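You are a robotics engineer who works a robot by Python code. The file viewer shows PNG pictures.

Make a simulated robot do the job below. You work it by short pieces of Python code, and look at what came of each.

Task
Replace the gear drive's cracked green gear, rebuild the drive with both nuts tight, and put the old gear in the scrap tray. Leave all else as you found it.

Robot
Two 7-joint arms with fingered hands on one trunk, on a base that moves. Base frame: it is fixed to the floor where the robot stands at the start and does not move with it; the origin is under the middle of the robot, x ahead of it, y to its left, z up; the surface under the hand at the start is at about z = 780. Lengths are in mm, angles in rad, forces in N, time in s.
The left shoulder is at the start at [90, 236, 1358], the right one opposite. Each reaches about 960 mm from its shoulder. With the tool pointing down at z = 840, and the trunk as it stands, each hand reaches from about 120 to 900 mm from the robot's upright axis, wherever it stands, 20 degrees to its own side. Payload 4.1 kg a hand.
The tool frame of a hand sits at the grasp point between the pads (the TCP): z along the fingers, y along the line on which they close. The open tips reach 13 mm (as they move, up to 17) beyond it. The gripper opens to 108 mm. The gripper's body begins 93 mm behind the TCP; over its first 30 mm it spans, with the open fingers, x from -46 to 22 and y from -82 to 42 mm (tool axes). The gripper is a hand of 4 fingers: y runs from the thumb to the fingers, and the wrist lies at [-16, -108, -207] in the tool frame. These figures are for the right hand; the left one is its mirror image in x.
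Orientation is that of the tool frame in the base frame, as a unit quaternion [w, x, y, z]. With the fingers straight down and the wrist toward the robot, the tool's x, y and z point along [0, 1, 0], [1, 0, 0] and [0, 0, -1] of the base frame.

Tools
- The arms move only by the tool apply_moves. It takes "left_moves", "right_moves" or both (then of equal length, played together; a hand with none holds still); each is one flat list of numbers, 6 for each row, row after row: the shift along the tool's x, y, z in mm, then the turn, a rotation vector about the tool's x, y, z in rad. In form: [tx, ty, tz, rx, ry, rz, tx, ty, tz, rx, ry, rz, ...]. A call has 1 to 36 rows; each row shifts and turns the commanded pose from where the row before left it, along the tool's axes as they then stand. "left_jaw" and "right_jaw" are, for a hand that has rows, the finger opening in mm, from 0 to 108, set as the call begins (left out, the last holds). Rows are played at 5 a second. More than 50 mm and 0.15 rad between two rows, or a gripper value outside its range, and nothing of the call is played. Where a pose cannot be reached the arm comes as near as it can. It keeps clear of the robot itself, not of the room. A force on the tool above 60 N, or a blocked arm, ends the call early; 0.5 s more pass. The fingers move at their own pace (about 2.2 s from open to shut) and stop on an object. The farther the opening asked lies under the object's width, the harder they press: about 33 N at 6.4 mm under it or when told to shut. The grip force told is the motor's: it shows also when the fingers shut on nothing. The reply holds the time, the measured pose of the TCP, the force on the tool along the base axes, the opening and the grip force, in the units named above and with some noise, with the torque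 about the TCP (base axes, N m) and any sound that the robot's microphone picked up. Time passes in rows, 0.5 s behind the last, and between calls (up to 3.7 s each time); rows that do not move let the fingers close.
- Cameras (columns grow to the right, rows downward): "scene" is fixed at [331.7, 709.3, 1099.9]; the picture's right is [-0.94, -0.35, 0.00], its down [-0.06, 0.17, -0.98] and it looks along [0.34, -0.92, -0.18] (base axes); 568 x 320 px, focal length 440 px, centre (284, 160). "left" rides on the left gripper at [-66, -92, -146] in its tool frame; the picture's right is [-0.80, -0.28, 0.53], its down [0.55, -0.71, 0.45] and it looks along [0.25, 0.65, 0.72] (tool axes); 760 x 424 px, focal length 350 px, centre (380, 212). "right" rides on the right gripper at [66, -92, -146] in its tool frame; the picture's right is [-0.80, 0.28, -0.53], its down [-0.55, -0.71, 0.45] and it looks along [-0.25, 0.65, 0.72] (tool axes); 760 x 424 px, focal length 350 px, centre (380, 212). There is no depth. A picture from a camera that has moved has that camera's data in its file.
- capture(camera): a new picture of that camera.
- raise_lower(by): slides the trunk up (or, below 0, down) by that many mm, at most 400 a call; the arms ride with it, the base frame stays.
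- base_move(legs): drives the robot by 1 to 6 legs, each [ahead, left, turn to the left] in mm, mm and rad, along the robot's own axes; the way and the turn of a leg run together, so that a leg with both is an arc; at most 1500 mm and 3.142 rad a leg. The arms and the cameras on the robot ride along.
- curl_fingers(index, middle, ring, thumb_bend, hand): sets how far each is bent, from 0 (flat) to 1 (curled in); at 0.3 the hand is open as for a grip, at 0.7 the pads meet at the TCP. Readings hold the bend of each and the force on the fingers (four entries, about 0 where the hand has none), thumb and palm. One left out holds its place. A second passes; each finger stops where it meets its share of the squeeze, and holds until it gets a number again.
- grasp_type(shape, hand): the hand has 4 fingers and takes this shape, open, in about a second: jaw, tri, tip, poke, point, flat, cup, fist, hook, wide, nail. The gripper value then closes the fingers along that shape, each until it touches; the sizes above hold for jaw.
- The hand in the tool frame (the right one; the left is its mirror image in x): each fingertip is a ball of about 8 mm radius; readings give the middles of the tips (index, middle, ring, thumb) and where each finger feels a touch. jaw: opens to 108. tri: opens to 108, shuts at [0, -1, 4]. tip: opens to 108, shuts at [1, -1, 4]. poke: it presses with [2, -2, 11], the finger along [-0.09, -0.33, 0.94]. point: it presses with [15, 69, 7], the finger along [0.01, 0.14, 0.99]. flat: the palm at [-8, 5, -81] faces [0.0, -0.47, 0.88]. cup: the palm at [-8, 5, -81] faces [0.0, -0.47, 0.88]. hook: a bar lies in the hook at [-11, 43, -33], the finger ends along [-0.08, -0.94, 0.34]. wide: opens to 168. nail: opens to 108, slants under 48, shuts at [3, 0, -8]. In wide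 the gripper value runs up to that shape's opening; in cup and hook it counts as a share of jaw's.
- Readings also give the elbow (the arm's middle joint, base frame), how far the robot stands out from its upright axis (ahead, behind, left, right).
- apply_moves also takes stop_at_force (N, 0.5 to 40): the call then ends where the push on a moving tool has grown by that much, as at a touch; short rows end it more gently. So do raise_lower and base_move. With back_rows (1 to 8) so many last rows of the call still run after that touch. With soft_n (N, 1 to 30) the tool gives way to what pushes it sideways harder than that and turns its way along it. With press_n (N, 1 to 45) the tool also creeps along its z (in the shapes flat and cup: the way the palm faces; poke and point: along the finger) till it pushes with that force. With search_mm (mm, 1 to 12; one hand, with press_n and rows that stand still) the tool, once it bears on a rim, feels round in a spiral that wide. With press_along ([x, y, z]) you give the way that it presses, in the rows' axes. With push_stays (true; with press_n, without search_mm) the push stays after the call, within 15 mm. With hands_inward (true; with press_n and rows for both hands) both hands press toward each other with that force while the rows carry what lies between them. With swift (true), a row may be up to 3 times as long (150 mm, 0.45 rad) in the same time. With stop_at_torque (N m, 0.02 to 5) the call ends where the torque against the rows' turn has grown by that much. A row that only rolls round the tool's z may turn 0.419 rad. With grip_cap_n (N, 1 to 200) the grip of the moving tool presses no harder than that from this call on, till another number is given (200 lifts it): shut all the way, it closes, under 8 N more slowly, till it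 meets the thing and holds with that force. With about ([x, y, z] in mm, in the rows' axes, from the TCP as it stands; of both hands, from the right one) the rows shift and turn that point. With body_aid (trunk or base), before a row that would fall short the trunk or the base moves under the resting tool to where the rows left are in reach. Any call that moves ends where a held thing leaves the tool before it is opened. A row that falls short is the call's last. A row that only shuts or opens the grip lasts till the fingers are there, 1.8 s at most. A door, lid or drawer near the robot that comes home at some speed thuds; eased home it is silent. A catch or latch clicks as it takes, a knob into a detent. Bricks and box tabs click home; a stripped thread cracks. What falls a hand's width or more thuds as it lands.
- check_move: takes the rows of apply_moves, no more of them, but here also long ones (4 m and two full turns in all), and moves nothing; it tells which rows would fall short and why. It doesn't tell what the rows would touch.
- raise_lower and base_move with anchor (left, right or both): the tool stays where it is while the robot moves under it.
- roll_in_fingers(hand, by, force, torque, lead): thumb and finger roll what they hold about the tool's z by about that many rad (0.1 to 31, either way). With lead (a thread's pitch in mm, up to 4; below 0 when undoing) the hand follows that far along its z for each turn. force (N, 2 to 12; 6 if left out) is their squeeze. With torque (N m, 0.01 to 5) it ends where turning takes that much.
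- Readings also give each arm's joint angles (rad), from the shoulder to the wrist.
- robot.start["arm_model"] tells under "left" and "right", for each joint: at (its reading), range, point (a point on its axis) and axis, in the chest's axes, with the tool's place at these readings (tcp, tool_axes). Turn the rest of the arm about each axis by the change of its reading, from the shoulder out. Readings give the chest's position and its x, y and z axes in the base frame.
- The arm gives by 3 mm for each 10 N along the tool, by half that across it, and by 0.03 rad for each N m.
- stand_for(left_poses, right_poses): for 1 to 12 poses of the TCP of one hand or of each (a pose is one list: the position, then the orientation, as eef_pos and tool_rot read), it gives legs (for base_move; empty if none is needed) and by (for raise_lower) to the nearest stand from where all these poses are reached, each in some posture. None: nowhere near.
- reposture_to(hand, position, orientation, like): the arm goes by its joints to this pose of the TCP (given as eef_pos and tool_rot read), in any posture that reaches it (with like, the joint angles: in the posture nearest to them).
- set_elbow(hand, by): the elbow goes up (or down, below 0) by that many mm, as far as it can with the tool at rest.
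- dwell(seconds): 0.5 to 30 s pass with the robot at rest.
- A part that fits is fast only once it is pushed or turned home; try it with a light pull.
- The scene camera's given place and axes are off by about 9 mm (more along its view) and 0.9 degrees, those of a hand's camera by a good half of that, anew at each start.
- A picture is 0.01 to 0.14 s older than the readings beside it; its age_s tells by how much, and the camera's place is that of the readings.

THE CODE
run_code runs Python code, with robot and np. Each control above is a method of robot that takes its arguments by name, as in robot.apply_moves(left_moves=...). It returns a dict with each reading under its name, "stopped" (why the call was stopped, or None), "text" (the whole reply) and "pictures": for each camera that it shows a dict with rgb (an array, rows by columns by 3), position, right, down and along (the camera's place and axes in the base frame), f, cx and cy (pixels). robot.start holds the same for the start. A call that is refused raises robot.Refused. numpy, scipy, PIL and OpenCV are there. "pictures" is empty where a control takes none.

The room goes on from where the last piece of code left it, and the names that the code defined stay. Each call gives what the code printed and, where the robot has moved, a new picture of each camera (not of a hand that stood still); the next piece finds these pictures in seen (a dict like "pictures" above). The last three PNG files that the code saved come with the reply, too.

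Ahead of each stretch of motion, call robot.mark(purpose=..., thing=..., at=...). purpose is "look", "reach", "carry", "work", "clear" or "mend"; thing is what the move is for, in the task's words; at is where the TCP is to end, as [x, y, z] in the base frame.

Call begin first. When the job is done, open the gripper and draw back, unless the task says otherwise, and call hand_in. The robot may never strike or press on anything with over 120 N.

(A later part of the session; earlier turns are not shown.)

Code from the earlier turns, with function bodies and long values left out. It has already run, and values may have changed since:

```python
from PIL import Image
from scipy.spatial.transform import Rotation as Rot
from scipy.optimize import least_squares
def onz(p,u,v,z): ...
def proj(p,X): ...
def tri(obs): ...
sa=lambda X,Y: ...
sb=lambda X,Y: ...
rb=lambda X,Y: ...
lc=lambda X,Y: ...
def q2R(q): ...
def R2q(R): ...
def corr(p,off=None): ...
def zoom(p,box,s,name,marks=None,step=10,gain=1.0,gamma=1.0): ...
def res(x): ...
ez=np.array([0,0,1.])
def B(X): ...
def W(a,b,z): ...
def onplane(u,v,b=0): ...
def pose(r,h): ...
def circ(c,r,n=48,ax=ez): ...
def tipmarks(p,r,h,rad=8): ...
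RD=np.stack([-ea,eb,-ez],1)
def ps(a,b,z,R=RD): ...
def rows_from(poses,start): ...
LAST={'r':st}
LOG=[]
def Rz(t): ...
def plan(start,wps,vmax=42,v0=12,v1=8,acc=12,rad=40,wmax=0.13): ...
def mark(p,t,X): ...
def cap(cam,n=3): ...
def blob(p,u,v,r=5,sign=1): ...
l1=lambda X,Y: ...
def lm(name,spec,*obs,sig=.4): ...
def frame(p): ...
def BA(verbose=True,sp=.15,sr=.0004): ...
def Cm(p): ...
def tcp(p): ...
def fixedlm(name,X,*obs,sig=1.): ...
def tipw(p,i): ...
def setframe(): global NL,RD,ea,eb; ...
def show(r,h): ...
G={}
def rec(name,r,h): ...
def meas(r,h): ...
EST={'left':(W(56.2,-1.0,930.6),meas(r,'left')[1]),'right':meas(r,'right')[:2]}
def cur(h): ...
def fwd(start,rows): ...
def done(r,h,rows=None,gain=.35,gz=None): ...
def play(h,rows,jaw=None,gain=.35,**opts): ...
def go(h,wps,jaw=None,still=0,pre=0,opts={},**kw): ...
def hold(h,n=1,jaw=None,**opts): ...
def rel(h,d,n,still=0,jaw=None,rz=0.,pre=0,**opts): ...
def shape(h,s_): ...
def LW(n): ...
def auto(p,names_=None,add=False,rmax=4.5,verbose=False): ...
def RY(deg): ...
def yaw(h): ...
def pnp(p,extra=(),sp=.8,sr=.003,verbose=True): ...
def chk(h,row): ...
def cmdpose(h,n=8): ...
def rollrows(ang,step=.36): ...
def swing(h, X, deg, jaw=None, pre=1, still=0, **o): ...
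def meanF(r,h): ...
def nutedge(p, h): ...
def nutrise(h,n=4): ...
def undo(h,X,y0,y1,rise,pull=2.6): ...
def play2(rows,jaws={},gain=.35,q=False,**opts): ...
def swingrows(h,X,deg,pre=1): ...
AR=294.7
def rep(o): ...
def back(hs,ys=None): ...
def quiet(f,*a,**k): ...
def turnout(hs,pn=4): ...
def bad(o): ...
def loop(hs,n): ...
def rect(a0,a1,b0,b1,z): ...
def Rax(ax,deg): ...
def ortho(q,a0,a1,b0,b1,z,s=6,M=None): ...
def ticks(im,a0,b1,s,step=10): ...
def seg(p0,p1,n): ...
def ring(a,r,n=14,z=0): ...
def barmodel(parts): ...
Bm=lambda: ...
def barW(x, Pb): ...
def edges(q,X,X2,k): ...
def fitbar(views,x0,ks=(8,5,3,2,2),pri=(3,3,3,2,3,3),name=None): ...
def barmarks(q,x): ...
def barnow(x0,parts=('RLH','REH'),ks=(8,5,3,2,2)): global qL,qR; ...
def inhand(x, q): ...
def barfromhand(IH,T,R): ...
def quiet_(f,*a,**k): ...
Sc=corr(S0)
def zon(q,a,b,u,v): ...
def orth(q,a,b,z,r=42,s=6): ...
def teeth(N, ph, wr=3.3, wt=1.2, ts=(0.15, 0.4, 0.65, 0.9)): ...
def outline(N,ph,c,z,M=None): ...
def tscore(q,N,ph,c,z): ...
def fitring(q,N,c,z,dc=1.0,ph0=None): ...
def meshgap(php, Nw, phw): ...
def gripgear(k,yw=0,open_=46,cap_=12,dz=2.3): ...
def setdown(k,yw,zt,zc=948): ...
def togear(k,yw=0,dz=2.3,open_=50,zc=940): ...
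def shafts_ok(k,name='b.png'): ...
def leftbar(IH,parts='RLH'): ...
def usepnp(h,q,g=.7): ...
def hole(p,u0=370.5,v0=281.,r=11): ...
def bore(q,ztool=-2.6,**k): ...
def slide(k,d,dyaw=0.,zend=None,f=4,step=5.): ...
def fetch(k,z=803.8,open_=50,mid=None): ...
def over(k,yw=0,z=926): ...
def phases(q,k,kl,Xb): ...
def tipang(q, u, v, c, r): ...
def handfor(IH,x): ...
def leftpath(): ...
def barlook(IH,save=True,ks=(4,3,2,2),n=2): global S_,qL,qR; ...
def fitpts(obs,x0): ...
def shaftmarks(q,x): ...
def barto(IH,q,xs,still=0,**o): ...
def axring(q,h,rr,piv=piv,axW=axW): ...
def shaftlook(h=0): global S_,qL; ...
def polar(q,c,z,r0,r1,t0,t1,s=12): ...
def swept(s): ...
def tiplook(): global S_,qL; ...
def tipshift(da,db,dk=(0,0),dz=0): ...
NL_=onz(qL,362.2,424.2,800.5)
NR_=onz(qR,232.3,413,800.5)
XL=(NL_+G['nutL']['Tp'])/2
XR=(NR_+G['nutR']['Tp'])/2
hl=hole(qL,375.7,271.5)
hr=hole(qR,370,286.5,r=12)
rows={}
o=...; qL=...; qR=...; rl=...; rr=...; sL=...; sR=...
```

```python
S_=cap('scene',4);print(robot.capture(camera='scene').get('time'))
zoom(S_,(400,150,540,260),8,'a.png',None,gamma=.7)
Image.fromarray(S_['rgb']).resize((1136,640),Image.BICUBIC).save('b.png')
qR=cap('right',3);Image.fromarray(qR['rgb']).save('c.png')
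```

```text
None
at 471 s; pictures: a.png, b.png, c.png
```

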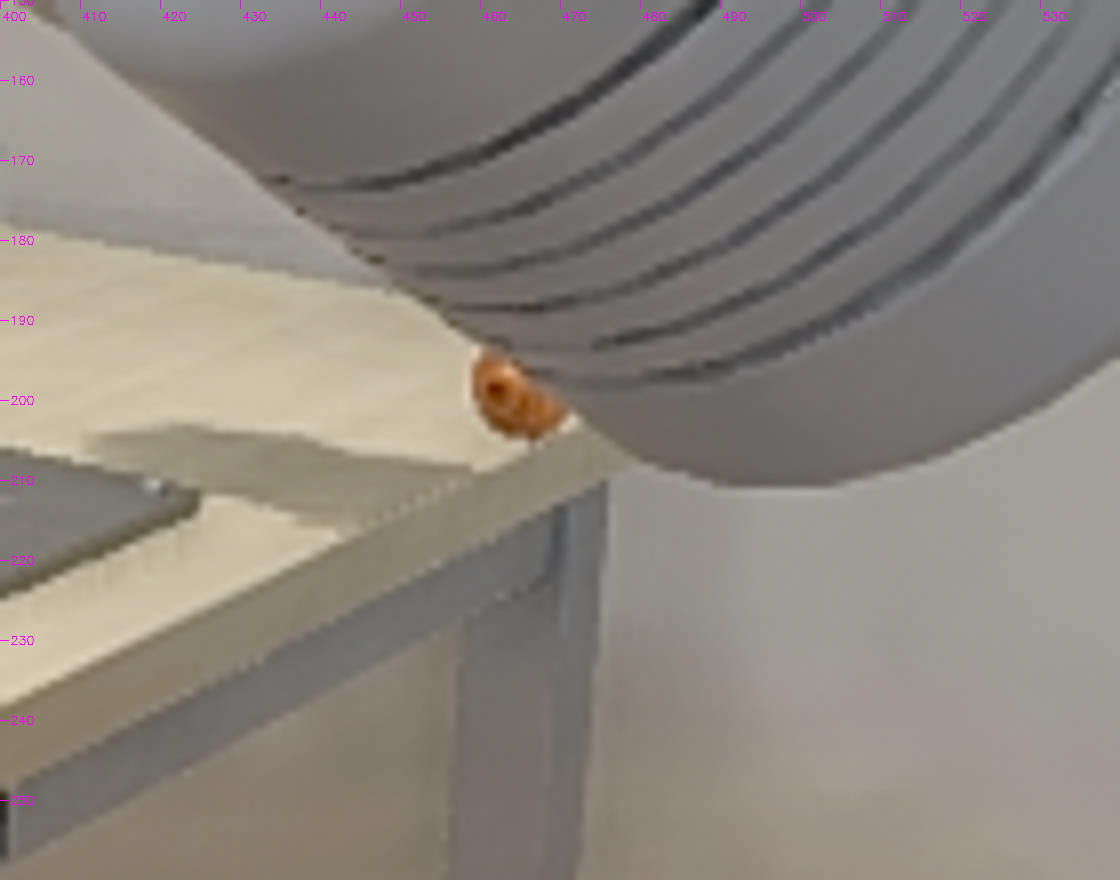

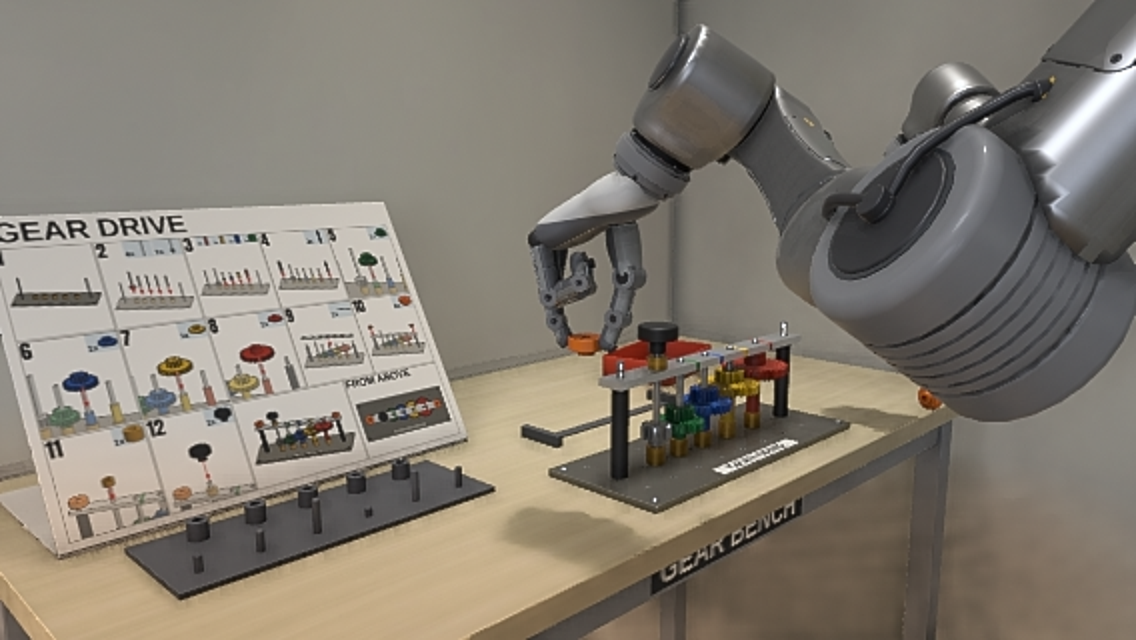

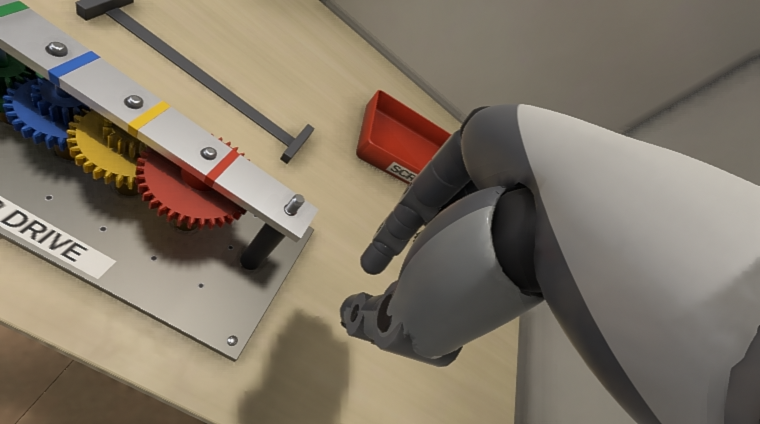

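```python
S_=cap('scene',20)
zoom(S_,(450,185,482,214),32,'a.png',None,gamma=.8,step=2)
for z in (795,798):print('nut',z,B(onz(Sc,465,199,z)))
print('contact',B(onz(Sc,465,204.5,782.5)))
p0=robot.start['pictures']['scene']
zoom(p0,(400,165,510,240),10,'b.png',[np.array([465,199.])],gamma=.8,step=5)
for uv in [(400,237.5),(440,219),(466,205.5),(490,194.3),(450,187),(400,178.5)]:print(uv,B(onz(Sc,*uv,782.5)))
qR=pnp(cap('right',4))
for uv in [(0,319),(100,367),(200,415),(521,330),(519,420)]:print('R',uv,B(onz(qR,*uv,782.5)))
print(B(Sc['position']))
r=LAST['r'];print(B(r['right_elbow']),r['right_joint angles'],B(r['left_elbow']))
```

```text
nut 795 [ 485.68 -103.26  795.  ]
nut 798 [ 474.69 -107.63  798.  ]
contact [ 478.93 -107.02  782.5 ]
(400, 237.5) [ 147.86 -113.08  782.5 ]
(440, 219) [ 319.87 -115.84  782.5 ]
(466, 205.5) [ 471.66 -112.6   782.5 ]
(490, 194.3) [ 629.54 -114.16  782.5 ]
(450, 187) [633.32   2.32 782.5 ]
(400, 178.5) [630.6  167.45 782.5 ]
pnp n 3 cost 0.3 TCP [346.22 -48.73 944.99] rot [0.03, -0.31, -2.18]
R (0, 319) [ 192.41 -114.12  782.5 ]
R (100, 367) [ 255.54 -113.98  782.5 ]
R (200, 415) [ 328.06 -113.82  782.5 ]
R (521, 330) [641.81 122.62 782.5 ]
R (519, 420) [645.52  10.68 782.5 ]
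[-619.56 -542.23 1096.71]
[ 589.62 -388.35 1049.6 ] [-0.309, 0.665, -0.236, 2.442, 0.045, -1.482, 0.908] [-225.16 -400.12 1044.2 ]
at 471 s; pictures: a.png, b.png
```

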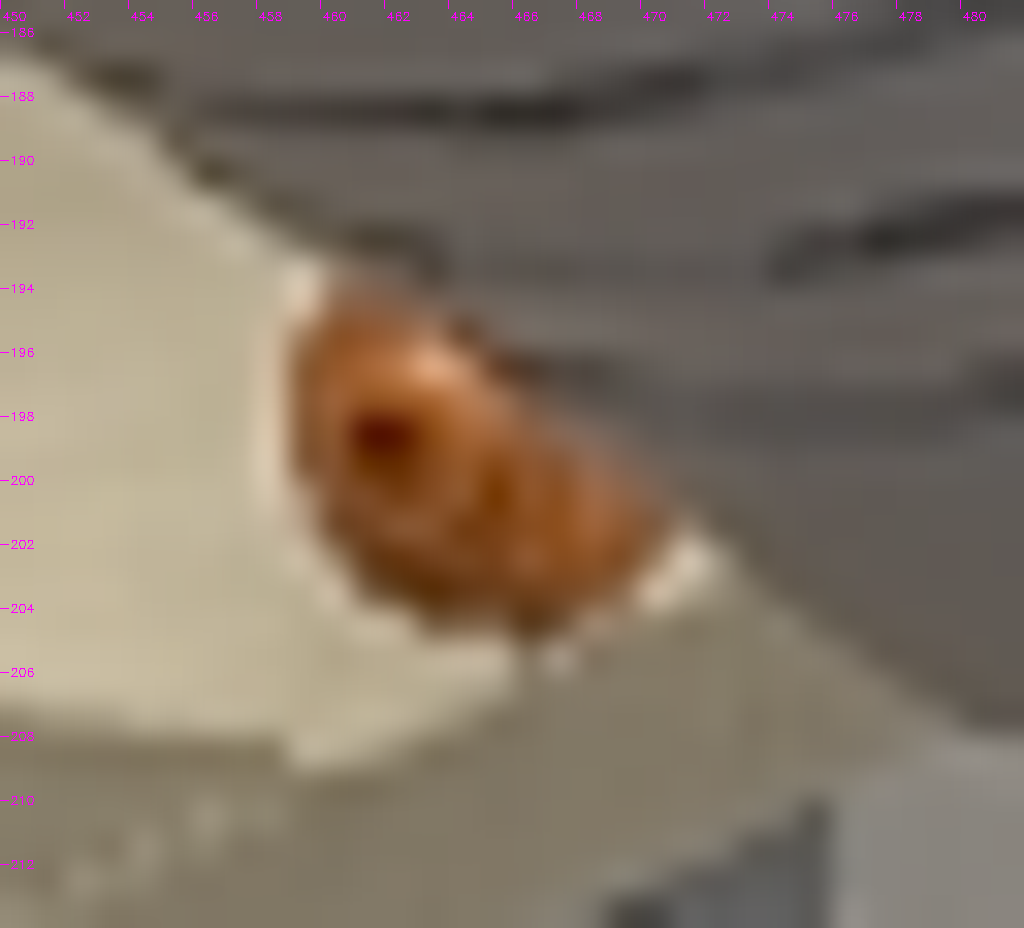

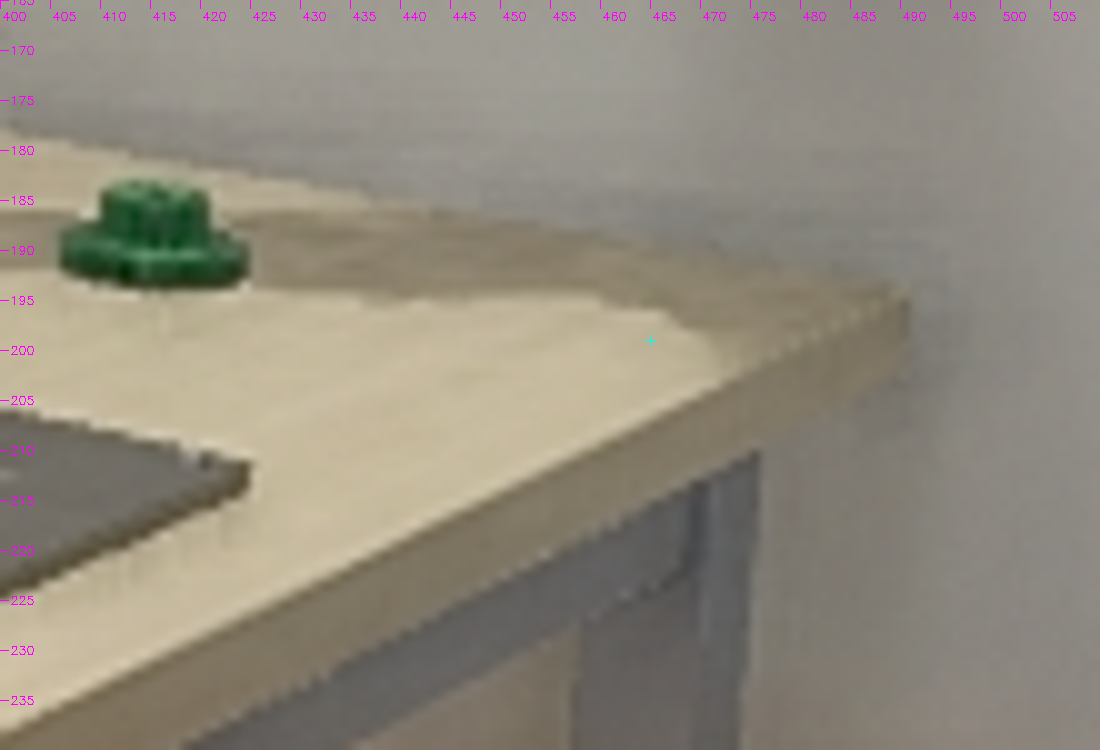

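```python
am=robot.start['arm_model']['right'];print(am)
J=am['joints'] if 'joints' in am else None
seen_=set();rowsd=[]
for l in LOG:
    k=tuple(np.round(l['right_joint angles'],1))
    if k in seen_:continue
    seen_.add(k);rowsd.append(l)
    e=np.degrees(Rot.from_matrix(RD.T@q2R(l['right_tool_rot'])).as_rotvec())
    print(l['time'],B(l['right_eef_pos']).round(),e.round(),B(l['right_elbow']).round(),l['right_joint angles'],l['chest position'][2])
```

```text
{'at': [-0.13736, 0.67946, 0.51016, 2.32129, 0.85329, -1.65597, 0.12305], 'range': [[-1.15192, 2.96706], [-0.40143, 2.56563], [-2.56563, 2.56563], [0.03491, 2.51327], [-2.86234, 2.86234], [-2.00713, 2.00713], [-3.00197, 3.00197]], 'point': [[65.6, -163.6, 0.8], [62.7, -237.1, 1.1], [48.3, -309.1, -87.3], [42.9, -490.2, -287.2], [136.8, -500.6, -230.4], [308.2, -537.4, -75.7], [341.5, -537.5, -119.4]], 'axis': [[-0.001, -0.9549, 0.297], [-0.991, 0.0407, 0.1275], [-0.1247, -0.6269, -0.769], [-0.4414, -0.6591, 0.6089], [0.7349, 0.1238, 0.6668], [0.0977, -0.9923, 0.0766], [0.6061, -0.0017, -0.7954]], 'slides': [False, False, False, False, False, False, False], 'tcp': [417.5, -521.7, -282.1], 'tool_axes': [[0.0, 1.0, -0.0022], [1.0, 0.0, 0.0054], [0.0054, -0.0022, -1.0]]}
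0.9 [ 462.   37. 1059.] [  0.   0. -24.] [ 584. -322. 1059.] [-0.138, 0.681, 0.511, 2.32, 0.855, -1.656, 0.122] 1346.6
114.8 [294.  -0. 937.] [ 0.  0. 30.] [ 395. -354.  970.] [-0.014, 0.183, -0.185, 2.171, -0.421, -1.819, 0.995] 1345.8
116.3 [294.  -0. 906.] [ 0.  0. 52.] [ 349. -356.  966.] [0.03, 0.07, -0.15, 1.991, -0.6, -1.883, 1.267] 1346.1
119.0 [296.  -2. 906.] [ 0. -0. 48.] [ 360. -359.  966.] [0.014, 0.091, -0.164, 2.011, -0.574, -1.857, 1.22] 1346.8
120.4 [294.  -1. 904.] [ 0.  0. 43.] [ 366. -361.  965.] [-0.005, 0.11, -0.176, 2.035, -0.541, -1.819, 1.175] 1346.4
122.2 [296.  -0. 905.] [  0.  -1. -49.] [ 602. -322. 1071.] [-0.168, 0.782, -0.194, 2.222, 0.658, -1.131, 0.098] 1346.0
126.0 [292.   0. 904.] [-0.  0. 54.] [ 365. -343.  967.] [0.044, 0.124, -0.199, 1.984, -0.555, -1.943, 1.368] 1346.8
129.1 [294.   0. 907.] [ -0.   0. -20.] [ 550. -354. 1024.] [-0.18, 0.597, -0.236, 2.25, 0.201, -1.302, 0.574] 1346.2
136.0 [293.  -2. 908.] [ -0.   0. -20.] [ 543. -359. 1016.] [-0.18, 0.55, -0.201, 2.257, 0.197, -1.333, 0.524] 1346.0
139.7 [294.   0. 908.] [ 0. -0. 55.] [ 357. -342.  969.] [0.052, 0.11, -0.185, 1.979, -0.576, -1.955, 1.351] 1346.4
146.1 [293.   2. 906.] [ 0.  0. 55.] [ 347. -349.  965.] [0.051, 0.07, -0.148, 1.979, -0.606, -1.922, 1.307] 1346.0
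149.4 [294.   0. 908.] [  0.   0. -20.] [ 535. -360. 1013.] [-0.176, 0.527, -0.183, 2.255, 0.202, -1.344, 0.492] 1345.2
153.2 [294.   0. 907.] [-0.  0. 55.] [ 352. -344.  968.] [0.051, 0.089, -0.168, 1.981, -0.595, -1.939, 1.325] 1346.1
160.0 [295.  -0. 907.] [-0.  0. 55.] [ 360. -341.  964.] [0.051, 0.108, -0.183, 1.984, -0.579, -1.95, 1.346] 1344.3
175.9 [294.   1. 911.] [  0.  -0. -20.] [ 540. -358. 1015.] [-0.169, 0.548, -0.194, 2.262, 0.208, -1.356, 0.517] 1343.7
236.6 [294.  -1. 911.] [  0.  -0. -20.] [ 541. -357. 1016.] [-0.173, 0.557, -0.199, 2.264, 0.208, -1.351, 0.522] 1345.6
242.4 [296.   0. 913.] [  0.   0. -20.] [ 551. -356. 1021.] [-0.175, 0.578, -0.206, 2.269, 0.216, -1.346, 0.55] 1346.3
257.8 [295.   1. 952.] [  0.  -0. -20.] [ 525. -344. 1010.] [-0.131, 0.517, -0.122, 2.346, 0.25, -1.491, 0.466] 1345.7
260.5 [371. -73. 806.] [ 0.  0. 15.] [ 470. -501.  992.] [-0.428, 0.216, -0.129, 2.086, -0.3, -1.192, 0.859] 1345.7
265.7 [376. -20. 987.] [-0.  0. 10.] [ 498. -376.  994.] [-0.169, 0.398, 0.017, 2.442, -0.007, -1.751, 0.71] 1346.1
266.6 [376. -20. 986.] [-0.  0. 10.] [ 495. -379.  993.] [-0.169, 0.398, 0.016, 2.442, -0.007, -1.749, 0.71] 1346.1
306.1 [232.  -0. 926.] [-0. -0.  0.] [ 431. -346.  978.] [-0.031, 0.295, -0.305, 2.208, -0.188, -1.618, 0.757] 1345.6
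307.4 [233.  -0. 878.] [-0. -0.  0.] [ 439. -369.  976.] [-0.089, 0.281, -0.323, 2.103, -0.223, -1.466, 0.785] 1345.6
315.1 [454. -56. 811.] [ 0. -0. 20.] [ 496. -494. 1003.] [-0.442, 0.276, 0.04, 2.059, -0.166, -1.164, 0.827] 1346.0
316.8 [454. -55. 805.] [ 0. -0. 20.] [ 493. -496. 1000.] [-0.44, 0.269, 0.04, 2.039, -0.173, -1.145, 0.829] 1345.9
321.9 [182.  -2. 866.] [0. 0. 0.] [ 404. -358.  972.] [-0.028, 0.218, -0.401, 2.012, -0.295, -1.466, 0.845] 1345.8
326.5 [182.  -1. 928.] [-0. -0. -0.] [ 392. -332.  973.] [0.04, 0.223, -0.38, 2.154, -0.257, -1.656, 0.784] 1345.8
329.6 [387.  23. 810.] [-0.  0. 10.] [ 484. -412.  985.] [-0.236, 0.328, -0.031, 1.932, -0.098, -1.173, 0.735] 1344.0
336.1 [137.  -1. 853.] [0. 0. 0.] [ 388. -335.  971.] [0.044, 0.209, -0.501, 1.913, -0.325, -1.471, 0.956] 1346.2
341.1 [136.   0. 929.] [0. 0. 0.] [ 372. -311.  975.] [0.12, 0.202, -0.469, 2.08, -0.29, -1.696, 0.876] 1346.2
345.1 [390. 113. 813.] [-0. -0. 10.] [ 482. -325.  998.] [-0.038, 0.422, -0.026, 1.712, -0.005, -1.152, 0.749] 1345.0
347.0 [391. 113. 804.] [-0. -0. 10.] [ 482. -325.  994.] [-0.038, 0.414, -0.028, 1.686, -0.014, -1.126, 0.75] 1345.0
352.5 [ 96.  -3. 870.] [ 0.  0. -0.] [ 374. -300.  976.] [0.141, 0.229, -0.602, 1.902, -0.293, -1.562, 1.054] 1345.5
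354.7 [ 94.   1. 839.] [  0.   0. -45.] [ 470. -247. 1014.] [0.173, 0.545, -0.684, 1.937, 0.227, -1.112, 0.518] 1345.9
360.3 [ 95.   1. 928.] [  0.   0. -45.] [ 476. -212. 1038.] [0.251, 0.606, -0.641, 2.143, 0.325, -1.335, 0.567] 1346.7
365.4 [470. 142. 813.] [ 0. -0. 25.] [ 541. -292. 1033.] [-0.016, 0.627, -0.105, 1.588, 0.056, -1.157, 1.086] 1345.5
367.2 [468. 142. 804.] [ 0. -0. 25.] [ 536. -288. 1029.] [-0.016, 0.616, -0.11, 1.56, 0.044, -1.131, 1.089] 1345.5
370.7 [505.  45. 831.] [-0.  0. 30.] [ 568. -378. 1034.] [-0.265, 0.593, -0.014, 1.871, -0.003, -1.25, 1.147] 1346.2
371.9 [504.  47. 803.] [-0.  0. 51.] [ 511. -365. 1002.] [-0.159, 0.454, 0.003, 1.733, -0.182, -1.424, 1.395] 1346.4
378.7 [ 95.   0. 925.] [ -0.  -0. -45.] [ 467. -221. 1027.] [0.229, 0.564, -0.611, 2.135, 0.3, -1.347, 0.52] 1344.6
389.7 [390. 113. 806.] [-0.  0. 10.] [ 521. -315. 1016.] [-0.049, 0.555, -0.173, 1.705, 0.026, -1.115, 0.932] 1345.0
390.6 [390. 112. 805.] [-0.  0. 10.] [ 524. -312. 1017.] [-0.052, 0.555, -0.171, 1.703, 0.026, -1.112, 0.932] 1345.0
394.8 [137.   1. 927.] [-0. -0.  0.] [ 412. -272.  988.] [0.164, 0.353, -0.586, 2.103, -0.192, -1.724, 1.052] 1344.6
399.3 [137.   0. 852.] [-0. -0. -0.] [ 425. -299.  986.] [0.098, 0.358, -0.628, 1.936, -0.237, -1.506, 1.119] 1345.5
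404.2 [387.  22. 802.] [ 0.  0. 10.] [ 547. -385. 1020.] [-0.248, 0.539, -0.213, 1.918, -0.07, -1.141, 1.004] 1345.6
405.1 [388.  21. 803.] [ 0.  0. 10.] [ 548. -390. 1019.] [-0.251, 0.539, -0.211, 1.923, -0.068, -1.145, 1.004] 1345.6
408.4 [185.  -2. 925.] [-0.  0. -0.] [ 456. -285.  995.] [0.084, 0.44, -0.531, 2.178, -0.141, -1.674, 1.031] 1346.3
410.0 [184.   2. 914.] [-0.  0.  4.] [ 444. -296.  990.] [0.08, 0.407, -0.532, 2.136, -0.187, -1.679, 1.073] 1345.0
414.4 [184.  -1. 864.] [-0.  0.  4.] [ 450. -316.  988.] [0.03, 0.394, -0.553, 2.019, -0.23, -1.531, 1.11] 1345.1
419.0 [454. -56. 805.] [ 0.  0. 20.] [ 563. -475. 1031.] [-0.473, 0.482, -0.115, 2.039, -0.161, -1.141, 1.091] 1343.8
423.6 [234.   2. 925.] [ 0.  0. -0.] [ 496. -306. 1006.] [-0.002, 0.51, -0.436, 2.234, -0.075, -1.618, 0.991] 1344.2
427.3 [234.   0. 877.] [-0.  0.  4.] [ 489. -331.  994.] [-0.045, 0.463, -0.466, 2.108, -0.171, -1.511, 1.056] 1344.2
431.1 [375. -19. 986.] [-0. -0. 10.] [ 574. -356. 1037.] [-0.209, 0.637, -0.103, 2.457, 0.089, -1.707, 0.967] 1344.7
466.7 [370. -73. 799.] [ 0.  0. 15.] [ 536. -471. 1017.] [-0.422, 0.431, -0.293, 2.061, -0.298, -1.203, 1.131] 1346.7
470.1 [344. -51. 947.] [-0. -0. -2.] [ 590. -388. 1050.] [-0.309, 0.665, -0.236, 2.442, 0.045, -1.482, 0.908] 1346.7
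at 471 s; pictures: none, as the robot has not moved
```

```python
def armfk(h,qj,chest):
    m=robot.start['arm_model'][h];Rr=np.eye(3);t=np.zeros(3);P=[];A=[]
    for j in range(7):
        p=Rr@np.array(m['point'][j])+t;a=Rr@np.array(m['axis'][j]);a/=np.linalg.norm(a);P.append(p);A.append(a)
        Q=Rot.from_rotvec(a*(qj[j]-m['at'][j])).as_matrix();Rr=Q@Rr;t=Q@(t-p)+p
    T=Rr@np.array(m['tcp'])+t;R=Rr@np.array(m['tool_axes']).T;c,Rc=chest
    return c+Rc@T,Rc@R,[c+Rc@p for p in P],[Rc@a for a in A]
def chestof(r):return np.array(r['chest position']),np.array(r['chest axes']).T
def track(h,qj,chest,poses,sub=4):
    qj=np.array(qj,float);rg=np.array(robot.start['arm_model'][h]['range']);out=[]
    for T1,R1 in poses:
        for it in range(12):
            T,R,P,A=armfk(h,qj,chest);e=np.r_[(T1-T)/300,Rot.from_matrix(R1@R.T).as_rotvec()]
            Jm=np.array([np.r_[np.cross(a,T-p)/300,a] for p,a in zip(P,A)]).T
            w=np.ones(7);dq=Jm.T@np.linalg.solve(Jm@Jm.T+1e-4*np.eye(6),e)
            hit=((qj+dq>rg[:,1]-.04)&(dq>0))|((qj+dq<rg[:,0]+.04)&(dq<0));w[hit]=.02
            dq=w*(Jm.T@np.linalg.solve((Jm*w)@Jm.T+1e-4*np.eye(6),e));qj=qj+dq*min(1,.08/np.abs(dq).max())
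        T,R,P,A=armfk(h,qj,chest);out.append((qj.copy(),B(P[3]),B(P[5]),np.linalg.norm(T1-T)))
    return out
r=LAST['r'];ch=chestof(r);T,R,P,A=armfk('right',r['right_joint angles'],ch);print(B(T),B(r['right_eef_pos']),B(P[3]),B(r['right_elbow']))
l0=[l for l in LOG if l['time']==467.8][0];s0=(np.array(l0['right_eef_pos']),q2R(l0['right_tool_rot']))
o=track('right',l0['right_joint angles'],ch,plan(s0,[(W(371,-74,946),RY(5),45),(np.array(r['right_eef_pos']),q2R(r['right_tool_rot']))]));print(o[-1],r['right_joint angles'])
def nutgrasp(az,roll=18,th=0):
    n=Bm()@np.array([np.cos(np.radians(az)),np.sin(np.radians(az)),0]);p=np.cross(n,ez)
    y=np.cos(np.radians(roll))*p+np.sin(np.radians(roll))*ez;z0=np.cross(n,y)
    z=np.cos(np.radians(th))*z0+np.sin(np.radians(th))*n;return np.stack([np.cross(y,z),y,z],1)
print(np.degrees(Rot.from_matrix(RD.T@nutgrasp(156,0,0)).as_rotvec()),Bm().T@nutgrasp(156))
s_=(np.array(r['right_eef_pos']),q2R(r['right_tool_rot']))
for th in (0,15,25):
    Rg=nutgrasp(156,18,th);Xn=W(478,-107,797.5)
    o=track('right',r['right_joint angles'],ch,plan(s_,[(W(385,-90,925),nutgrasp(156,10,0),40),(Xn-Rg[:,2]*60,Rg,20),(Xn,Rg)]))
    print(th,[x[1].round() for x in o[::2]],'\n  ',o[-1])
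```

```text
[344.17 -54.22 948.71] [344.25 -51.41 947.4 ] [ 589.77 -392.2  1050.41] [ 589.62 -388.35 1049.6 ]
(array([-0.3 ,  0.67, -0.24,  2.43,  0.05, -1.48,  0.91]), array([ 589.6 , -388.77, 1050.52]), array([ 363.01, -159.86, 1153.99]), np.float64(3.639754730461873e-13)) [-0.309, 0.665, -0.236, 2.442, 0.045, -1.482, 0.908]
[ 0.  0. 24.] [[-0.91  0.39  0.13]
 [ 0.41  0.87  0.28]
 [ 0.    0.31 -0.95]]
0 [array([ 586., -397., 1047.]), array([ 569., -433., 1034.]), array([ 542., -482., 1024.]), array([ 562., -552., 1059.]), array([ 557., -568., 1064.]), array([ 551., -560., 1055.])] 
   (array([-0.66,  0.4 , -0.18,  1.91, -0.79, -0.86,  1.55]), array([ 550.68, -560.22, 1055.31]), array([ 424.9 , -265.99,  960.89]), np.float64(2.604892696897332e-13))
15 [array([ 586., -397., 1047.]), array([ 568., -434., 1034.]), array([ 541., -486., 1024.]), array([ 568., -585., 1082.]), array([ 535., -609., 1073.]), array([ 519., -598., 1056.])] 
   (array([-0.73,  0.27,  0.01,  1.87, -0.74, -0.43,  1.56]), array([ 519.23, -597.91, 1055.95]), array([ 474.74, -284.38,  950.2 ]), np.float64(4.0990372275064023e-13))
25 [array([ 586., -397., 1047.]), array([ 569., -433., 1034.]), array([ 543., -483., 1024.]), array([ 570., -578., 1079.]), array([ 535., -633., 1090.]), array([ 507., -611., 1057.])] 
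   (array([-0.73,  0.21,  0.1 ,  1.82, -0.6 , -0.17,  1.49]), array([ 502.29, -607.12, 1052.45]), array([ 506.71, -293.55,  935.95]), np.float64(1.7053025658242404e-13))
at 471 s; pictures: none, as the robot has not moved
```

```python
qL=pnp(cap('left',5));qR=pnp(cap('right',5))
EST['left']=(qL['T']-ez*.4,qL['R']);EST['right']=(qR['T']-ez*.4,qR['R'])
sL=cur('left');sR=cur('right');r=LAST['r'];ch=chestof(r)
TH1=30;Rg=nutgrasp(156,18,TH1);Xn=W(478,-107,797.5)
pr=plan(sR,[(W(400,-90,930),nutgrasp(156,10,8),50),(Xn-Rg[:,2]*62+ez*8,Rg)],v0=8,v1=6,acc=8,vmax=34,wmax=.12)
o=track('right',r['right_joint angles'],ch,pr);print([x[1].round() for x in o],o[-1])
rr=rows_from(pr,sR)
rl=rows_from(plan(sL,[(W(-4,0,944),RY(-40),14),(W(0,0,925.5),RY(-42))],v0=5,v1=4,acc=4,vmax=16),sL)
n=max(len(rl),len(rr));print(len(rl)/6,len(rr)/6)
c=robot.check_move(left_moves=rl+[0.]*(n-len(rl)),right_moves=rr+[0.]*(n-len(rr)))['text'];print(c)
if c.startswith('every row') and max(x[1][0] for x in o)<591:
    mark('mend','right nut',pr[-1][0])
    o=play2({'left':rl,'right':rr},{'right':56})
    print('elbow',B(LAST['r']['right_elbow']))
    qL=pnp(cap('left',5));qR=pnp(cap('right',5));S_=cap('scene',10)
    u,v=proj(qR,Xn);zoom(qR,(int(u)-60,int(v)-60,int(u)+60,int(v)+60),8,'r.png',[np.array([u,v])],gamma=.8)
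    zoom(qL,(320,220,480,360),6,'l.png',[proj(qL,W(0,0,905.5)),proj(qL,W(0,0,926))],gamma=.8)
```

```text
pnp n 4 cost 0.7 TCP [-69.06 -19.3  942.1 ] rot [0.02, -0.22, -19.2]
pnp n 3 cost 0.3 TCP [346.22 -48.73 944.99] rot [0.03, -0.31, -2.18]
[array([ 589., -396., 1049.]), array([ 586., -410., 1047.]), array([ 581., -432., 1043.]), array([ 571., -461., 1039.]), array([ 559., -493., 1037.]), array([ 545., -524., 1037.]), array([ 552., -571., 1062.]), array([ 551., -606., 1082.]), array([ 544., -627., 1092.]), array([ 537., -637., 1095.]), array([ 534., -641., 1096.]), array([ 532., -642., 1096.])] (array([-0.88,  0.28,  0.12,  2.  , -0.3 , -0.15,  1.33]), array([ 532.45, -642.27, 1096.09]), array([ 543.52, -324.86,  985.9 ]), np.float64(3.457650183405701e-13))
9.0 12.0
every row is in reach
left fingertips at the last pose, as now bent (base frame): [[601.0, -84.0, 921.0], [575.0, -82.0, 989.0], [569.0, -65.0, 996.0], [561.0, -96.0, 922.0]]
right fingertips at the last pose, as now bent (base frame): [[265.0, -499.0, 858.0], [217.0, -500.0, 893.0], [201.0, -511.0, 891.0], [245.0, -478.0, 849.0]]
t=473.9 left est=[  0.11  -0.16 925.5 ] pred=[ -0.   -0.  925.5] read=[  0.5   -0.43 925.6 ] cam=[  0.11  -0.47 925.39] rot=[ -0.12   0.05 -42.06]
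   Fabz=[-0.16  0.59  0.7 ] Mabz=[0.02, -0.01, 0.0] w=26.8 g=11.8 stop=None
   tips [[-0.3, 20.0, 5.0], [9.8, -3.8, -63.9], [27.2, -3.9, -71.8], [0.7, -20.8, 2.5]] ff [10.5, 0.0, 0.1, 0.1, 10.5, 0.0]
   > left_touch: [[0.3, 15.3, 3.8], -, -, [0.4, -14.8, 2.6]]
   > stops so far: 1
t=473.9 right est=[ 499.63 -134.65  856.25] pred=[ 499.57 -134.77  856.57] read=[ 499.22 -134.3   856.3 ] cam=[ 500.28 -134.58  855.03] rot=[-23.76  25.8   18.34]
   Fabz=[ 0.07 -0.41  0.2 ] Mabz=[-0.02, 0.04, 0.01] w=54.2 g=0.1 stop=None
   tips [[0.1, 35.3, 4.3], [-8.4, -4.2, -51.4], [-27.6, -6.7, -60.1], [-3.5, -36.5, 3.0]] ff [0.1, 0.1, 0.0, 0.1, 0.0, 0.0]
   > stops so far: 1
elbow [ 527.93 -641.64 1099.3 ]
pnp n 5 cost 0.8 TCP [ -0.52   0.24 925.78] rot [-0.22, 0.15, -42.03]
pnp n 1 cost 1.6 TCP [ 499.12 -134.15  855.85] rot [-23.85, 25.98, 18.26]
at 474 s; pictures: scene, right, left, r.png, l.png
```

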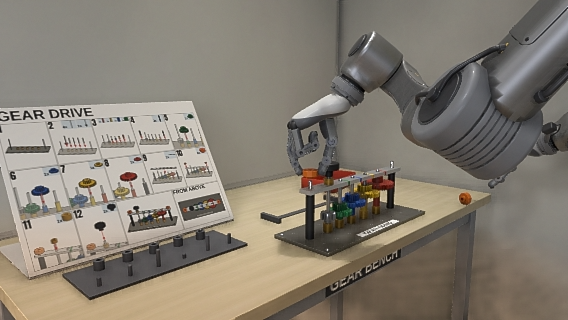

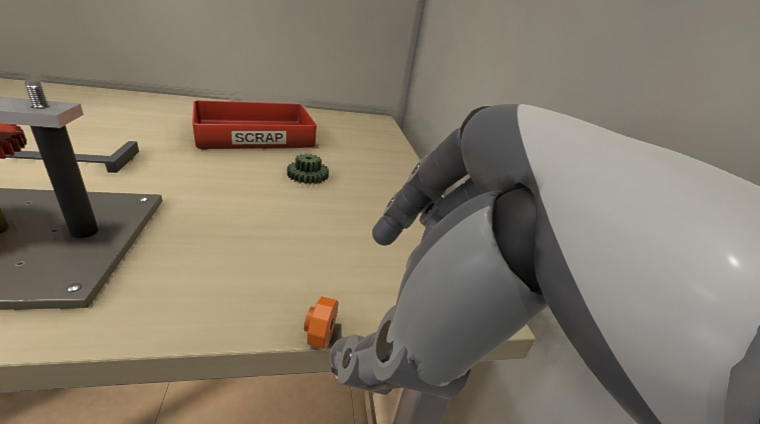

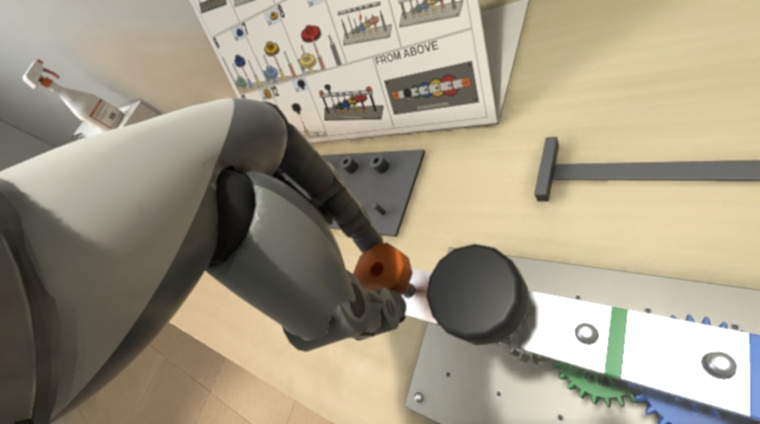

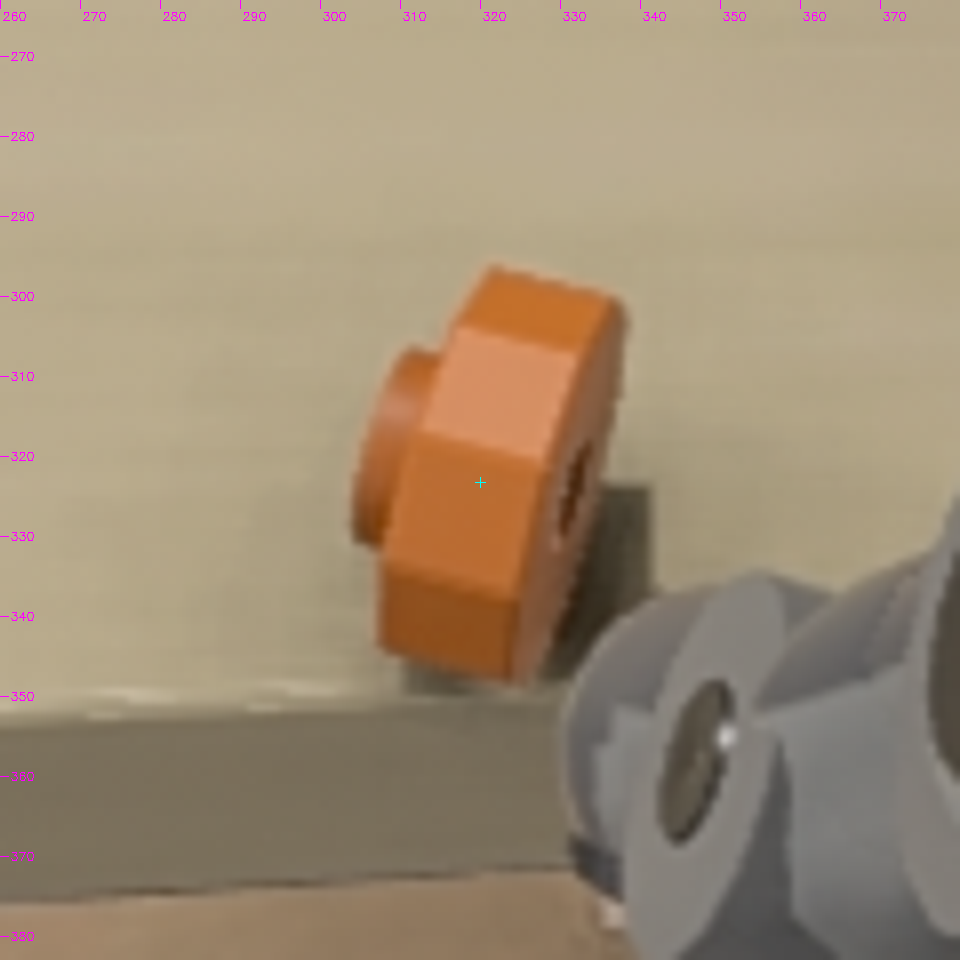

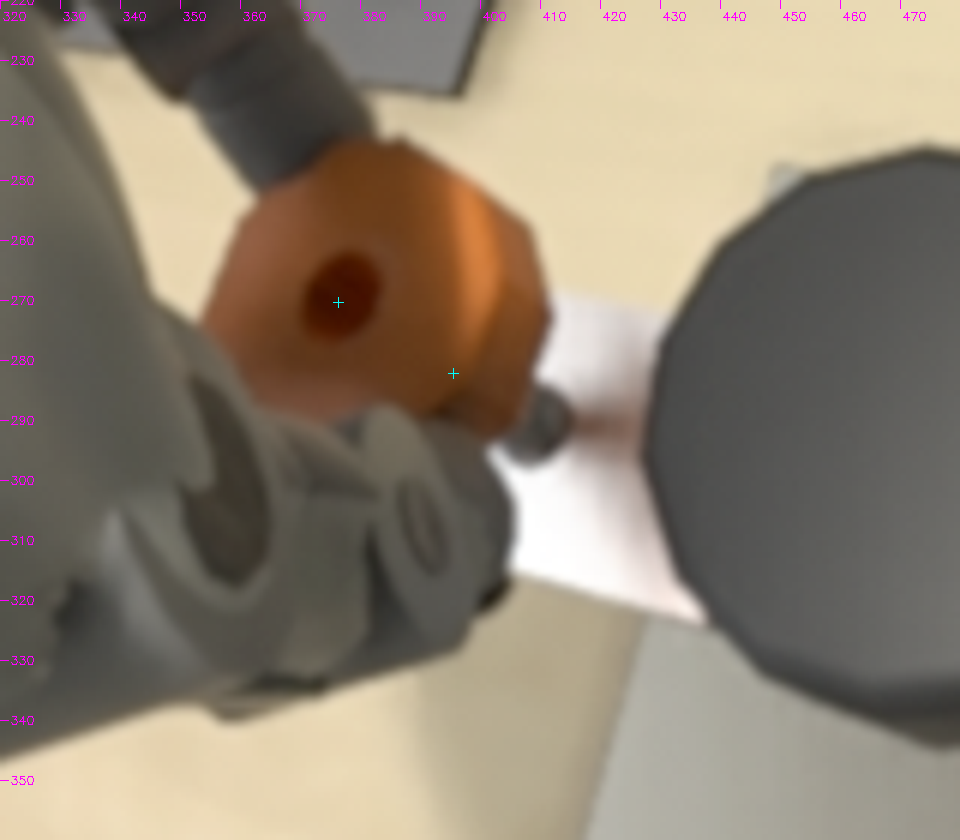

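```python
def nutmodel(x):
    a,b,z,az,ph,Rr,th=x;n=Bm()@np.array([np.cos(np.radians(az)),np.sin(np.radians(az)),0]);p=np.cross(n,ez);C=W(a,b,z)
    pt=lambda ang,s:C+Rr*(-np.cos(np.radians(ang+ph))*p+np.sin(np.radians(ang+ph))*ez)+s*th/2*n
    return C,n,p,pt
obs=[(108,1,321.3,296.3),(108,-1,336,299.8),(72,1,316.6,303.5),(72,-1,331.8,307),(36,1,312.2,317),(36,-1,327.8,320.3),(0,1,308.2,333),(0,-1,324.3,337.3),(-36,1,307.2,344),(-36,-1,323.7,348.3)]
def f(x):
    C,n,p,pt=nutmodel(x)
    return np.r_[np.ravel([proj(qR,pt(a,s))-[u,v] for a,s,u,v in obs]),proj(qR,C-n*x[6]/2)-[331.5,324.5],(x[2]-782.5-x[5]*.951)/.3,(x[5]-15.7)/.2]
s_=least_squares(f,[478,-107,797.4,156,0,15.7,10]);xn=s_.x;print(xn,np.abs(s_.fun).max(),np.sqrt(np.diag(np.linalg.inv(s_.jac.T@s_.jac)))*.4)
C,n,p,pt=nutmodel(xn)
mk=lambda q:[proj(q,np.array([pt(a,s) for a in range(0,361,36)])) for s in(1,-1)]
zoom(qR,(280,280,360,365),11,'r.png',mk(qR)+[proj(qR,np.array([W(a,-114,782.5) for a in (440,520)]))],gamma=.8)
zoom(S_,(450,185,482,214),28,'c.png',mk(Sc),gamma=.8,step=2)
hl=hole(qL,376.7,269);Xb=onz(qL,hl[0],hl[1],qL['T'][2]+.4);print('left bore',B(Xb))
usepnp('left',qL,.8);T,R=cur('left');d=W(0,0,0)-Xb;d[2]=0
mark('carry','left nut',W(0,0,910))
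r=play('left',rows_from([(T+d*min(1,z/2)-ez*z,R) for z in (1.5,3.5,5.5,8,11,14,16.5,18)],(T,R))+[0.]*6,gain=.2,stop_at_force=3)
qL=pnp(cap('left',4));S_=cap('scene',8);zoom(S_,(290,155,345,200),16,'l.png',None,gamma=.8,step=5)
```

```text
[ 480.02 -106.35  797.43  161.05   19.2    15.7    10.16] 0.7927548532936726 [0.1  0.21 0.13 0.46 0.76 0.06 0.15]
left bore [  0.28   0.61 926.18]
t=476.2 left est=[ -0.8   -0.55 907.88] pred=[ -0.68  -0.44 907.4 ] read=[ -1.09  -0.06 909.1 ] cam=[ -1.49  -1.95 910.45] rot=[ -0.17   0.04 -42.  ]
   Fabz=[-0.7   1.55  3.7 ] Mabz=[0.03, -0.01, 0.0] w=27.6 g=12.0 stop=None
   tips [[-0.3, 20.0, 5.0], [9.8, -3.8, -63.9], [27.2, -3.9, -71.8], [1.2, -21.4, 2.5]] ff [11.4, 0.1, 0.0, 0.0, 10.5, 0.0]
   > left_touch: [[-0.1, 15.0, 3.9], -, -, [0.3, -14.1, 3.1]]
   > stops so far: 1
pnp n 4 cost 2.0 TCP [ -1.19  -0.68 909.66] rot [-0.29, -0.13, -42.02]
at 476 s; pictures: scene, left, r.png, c.png, l.png
```

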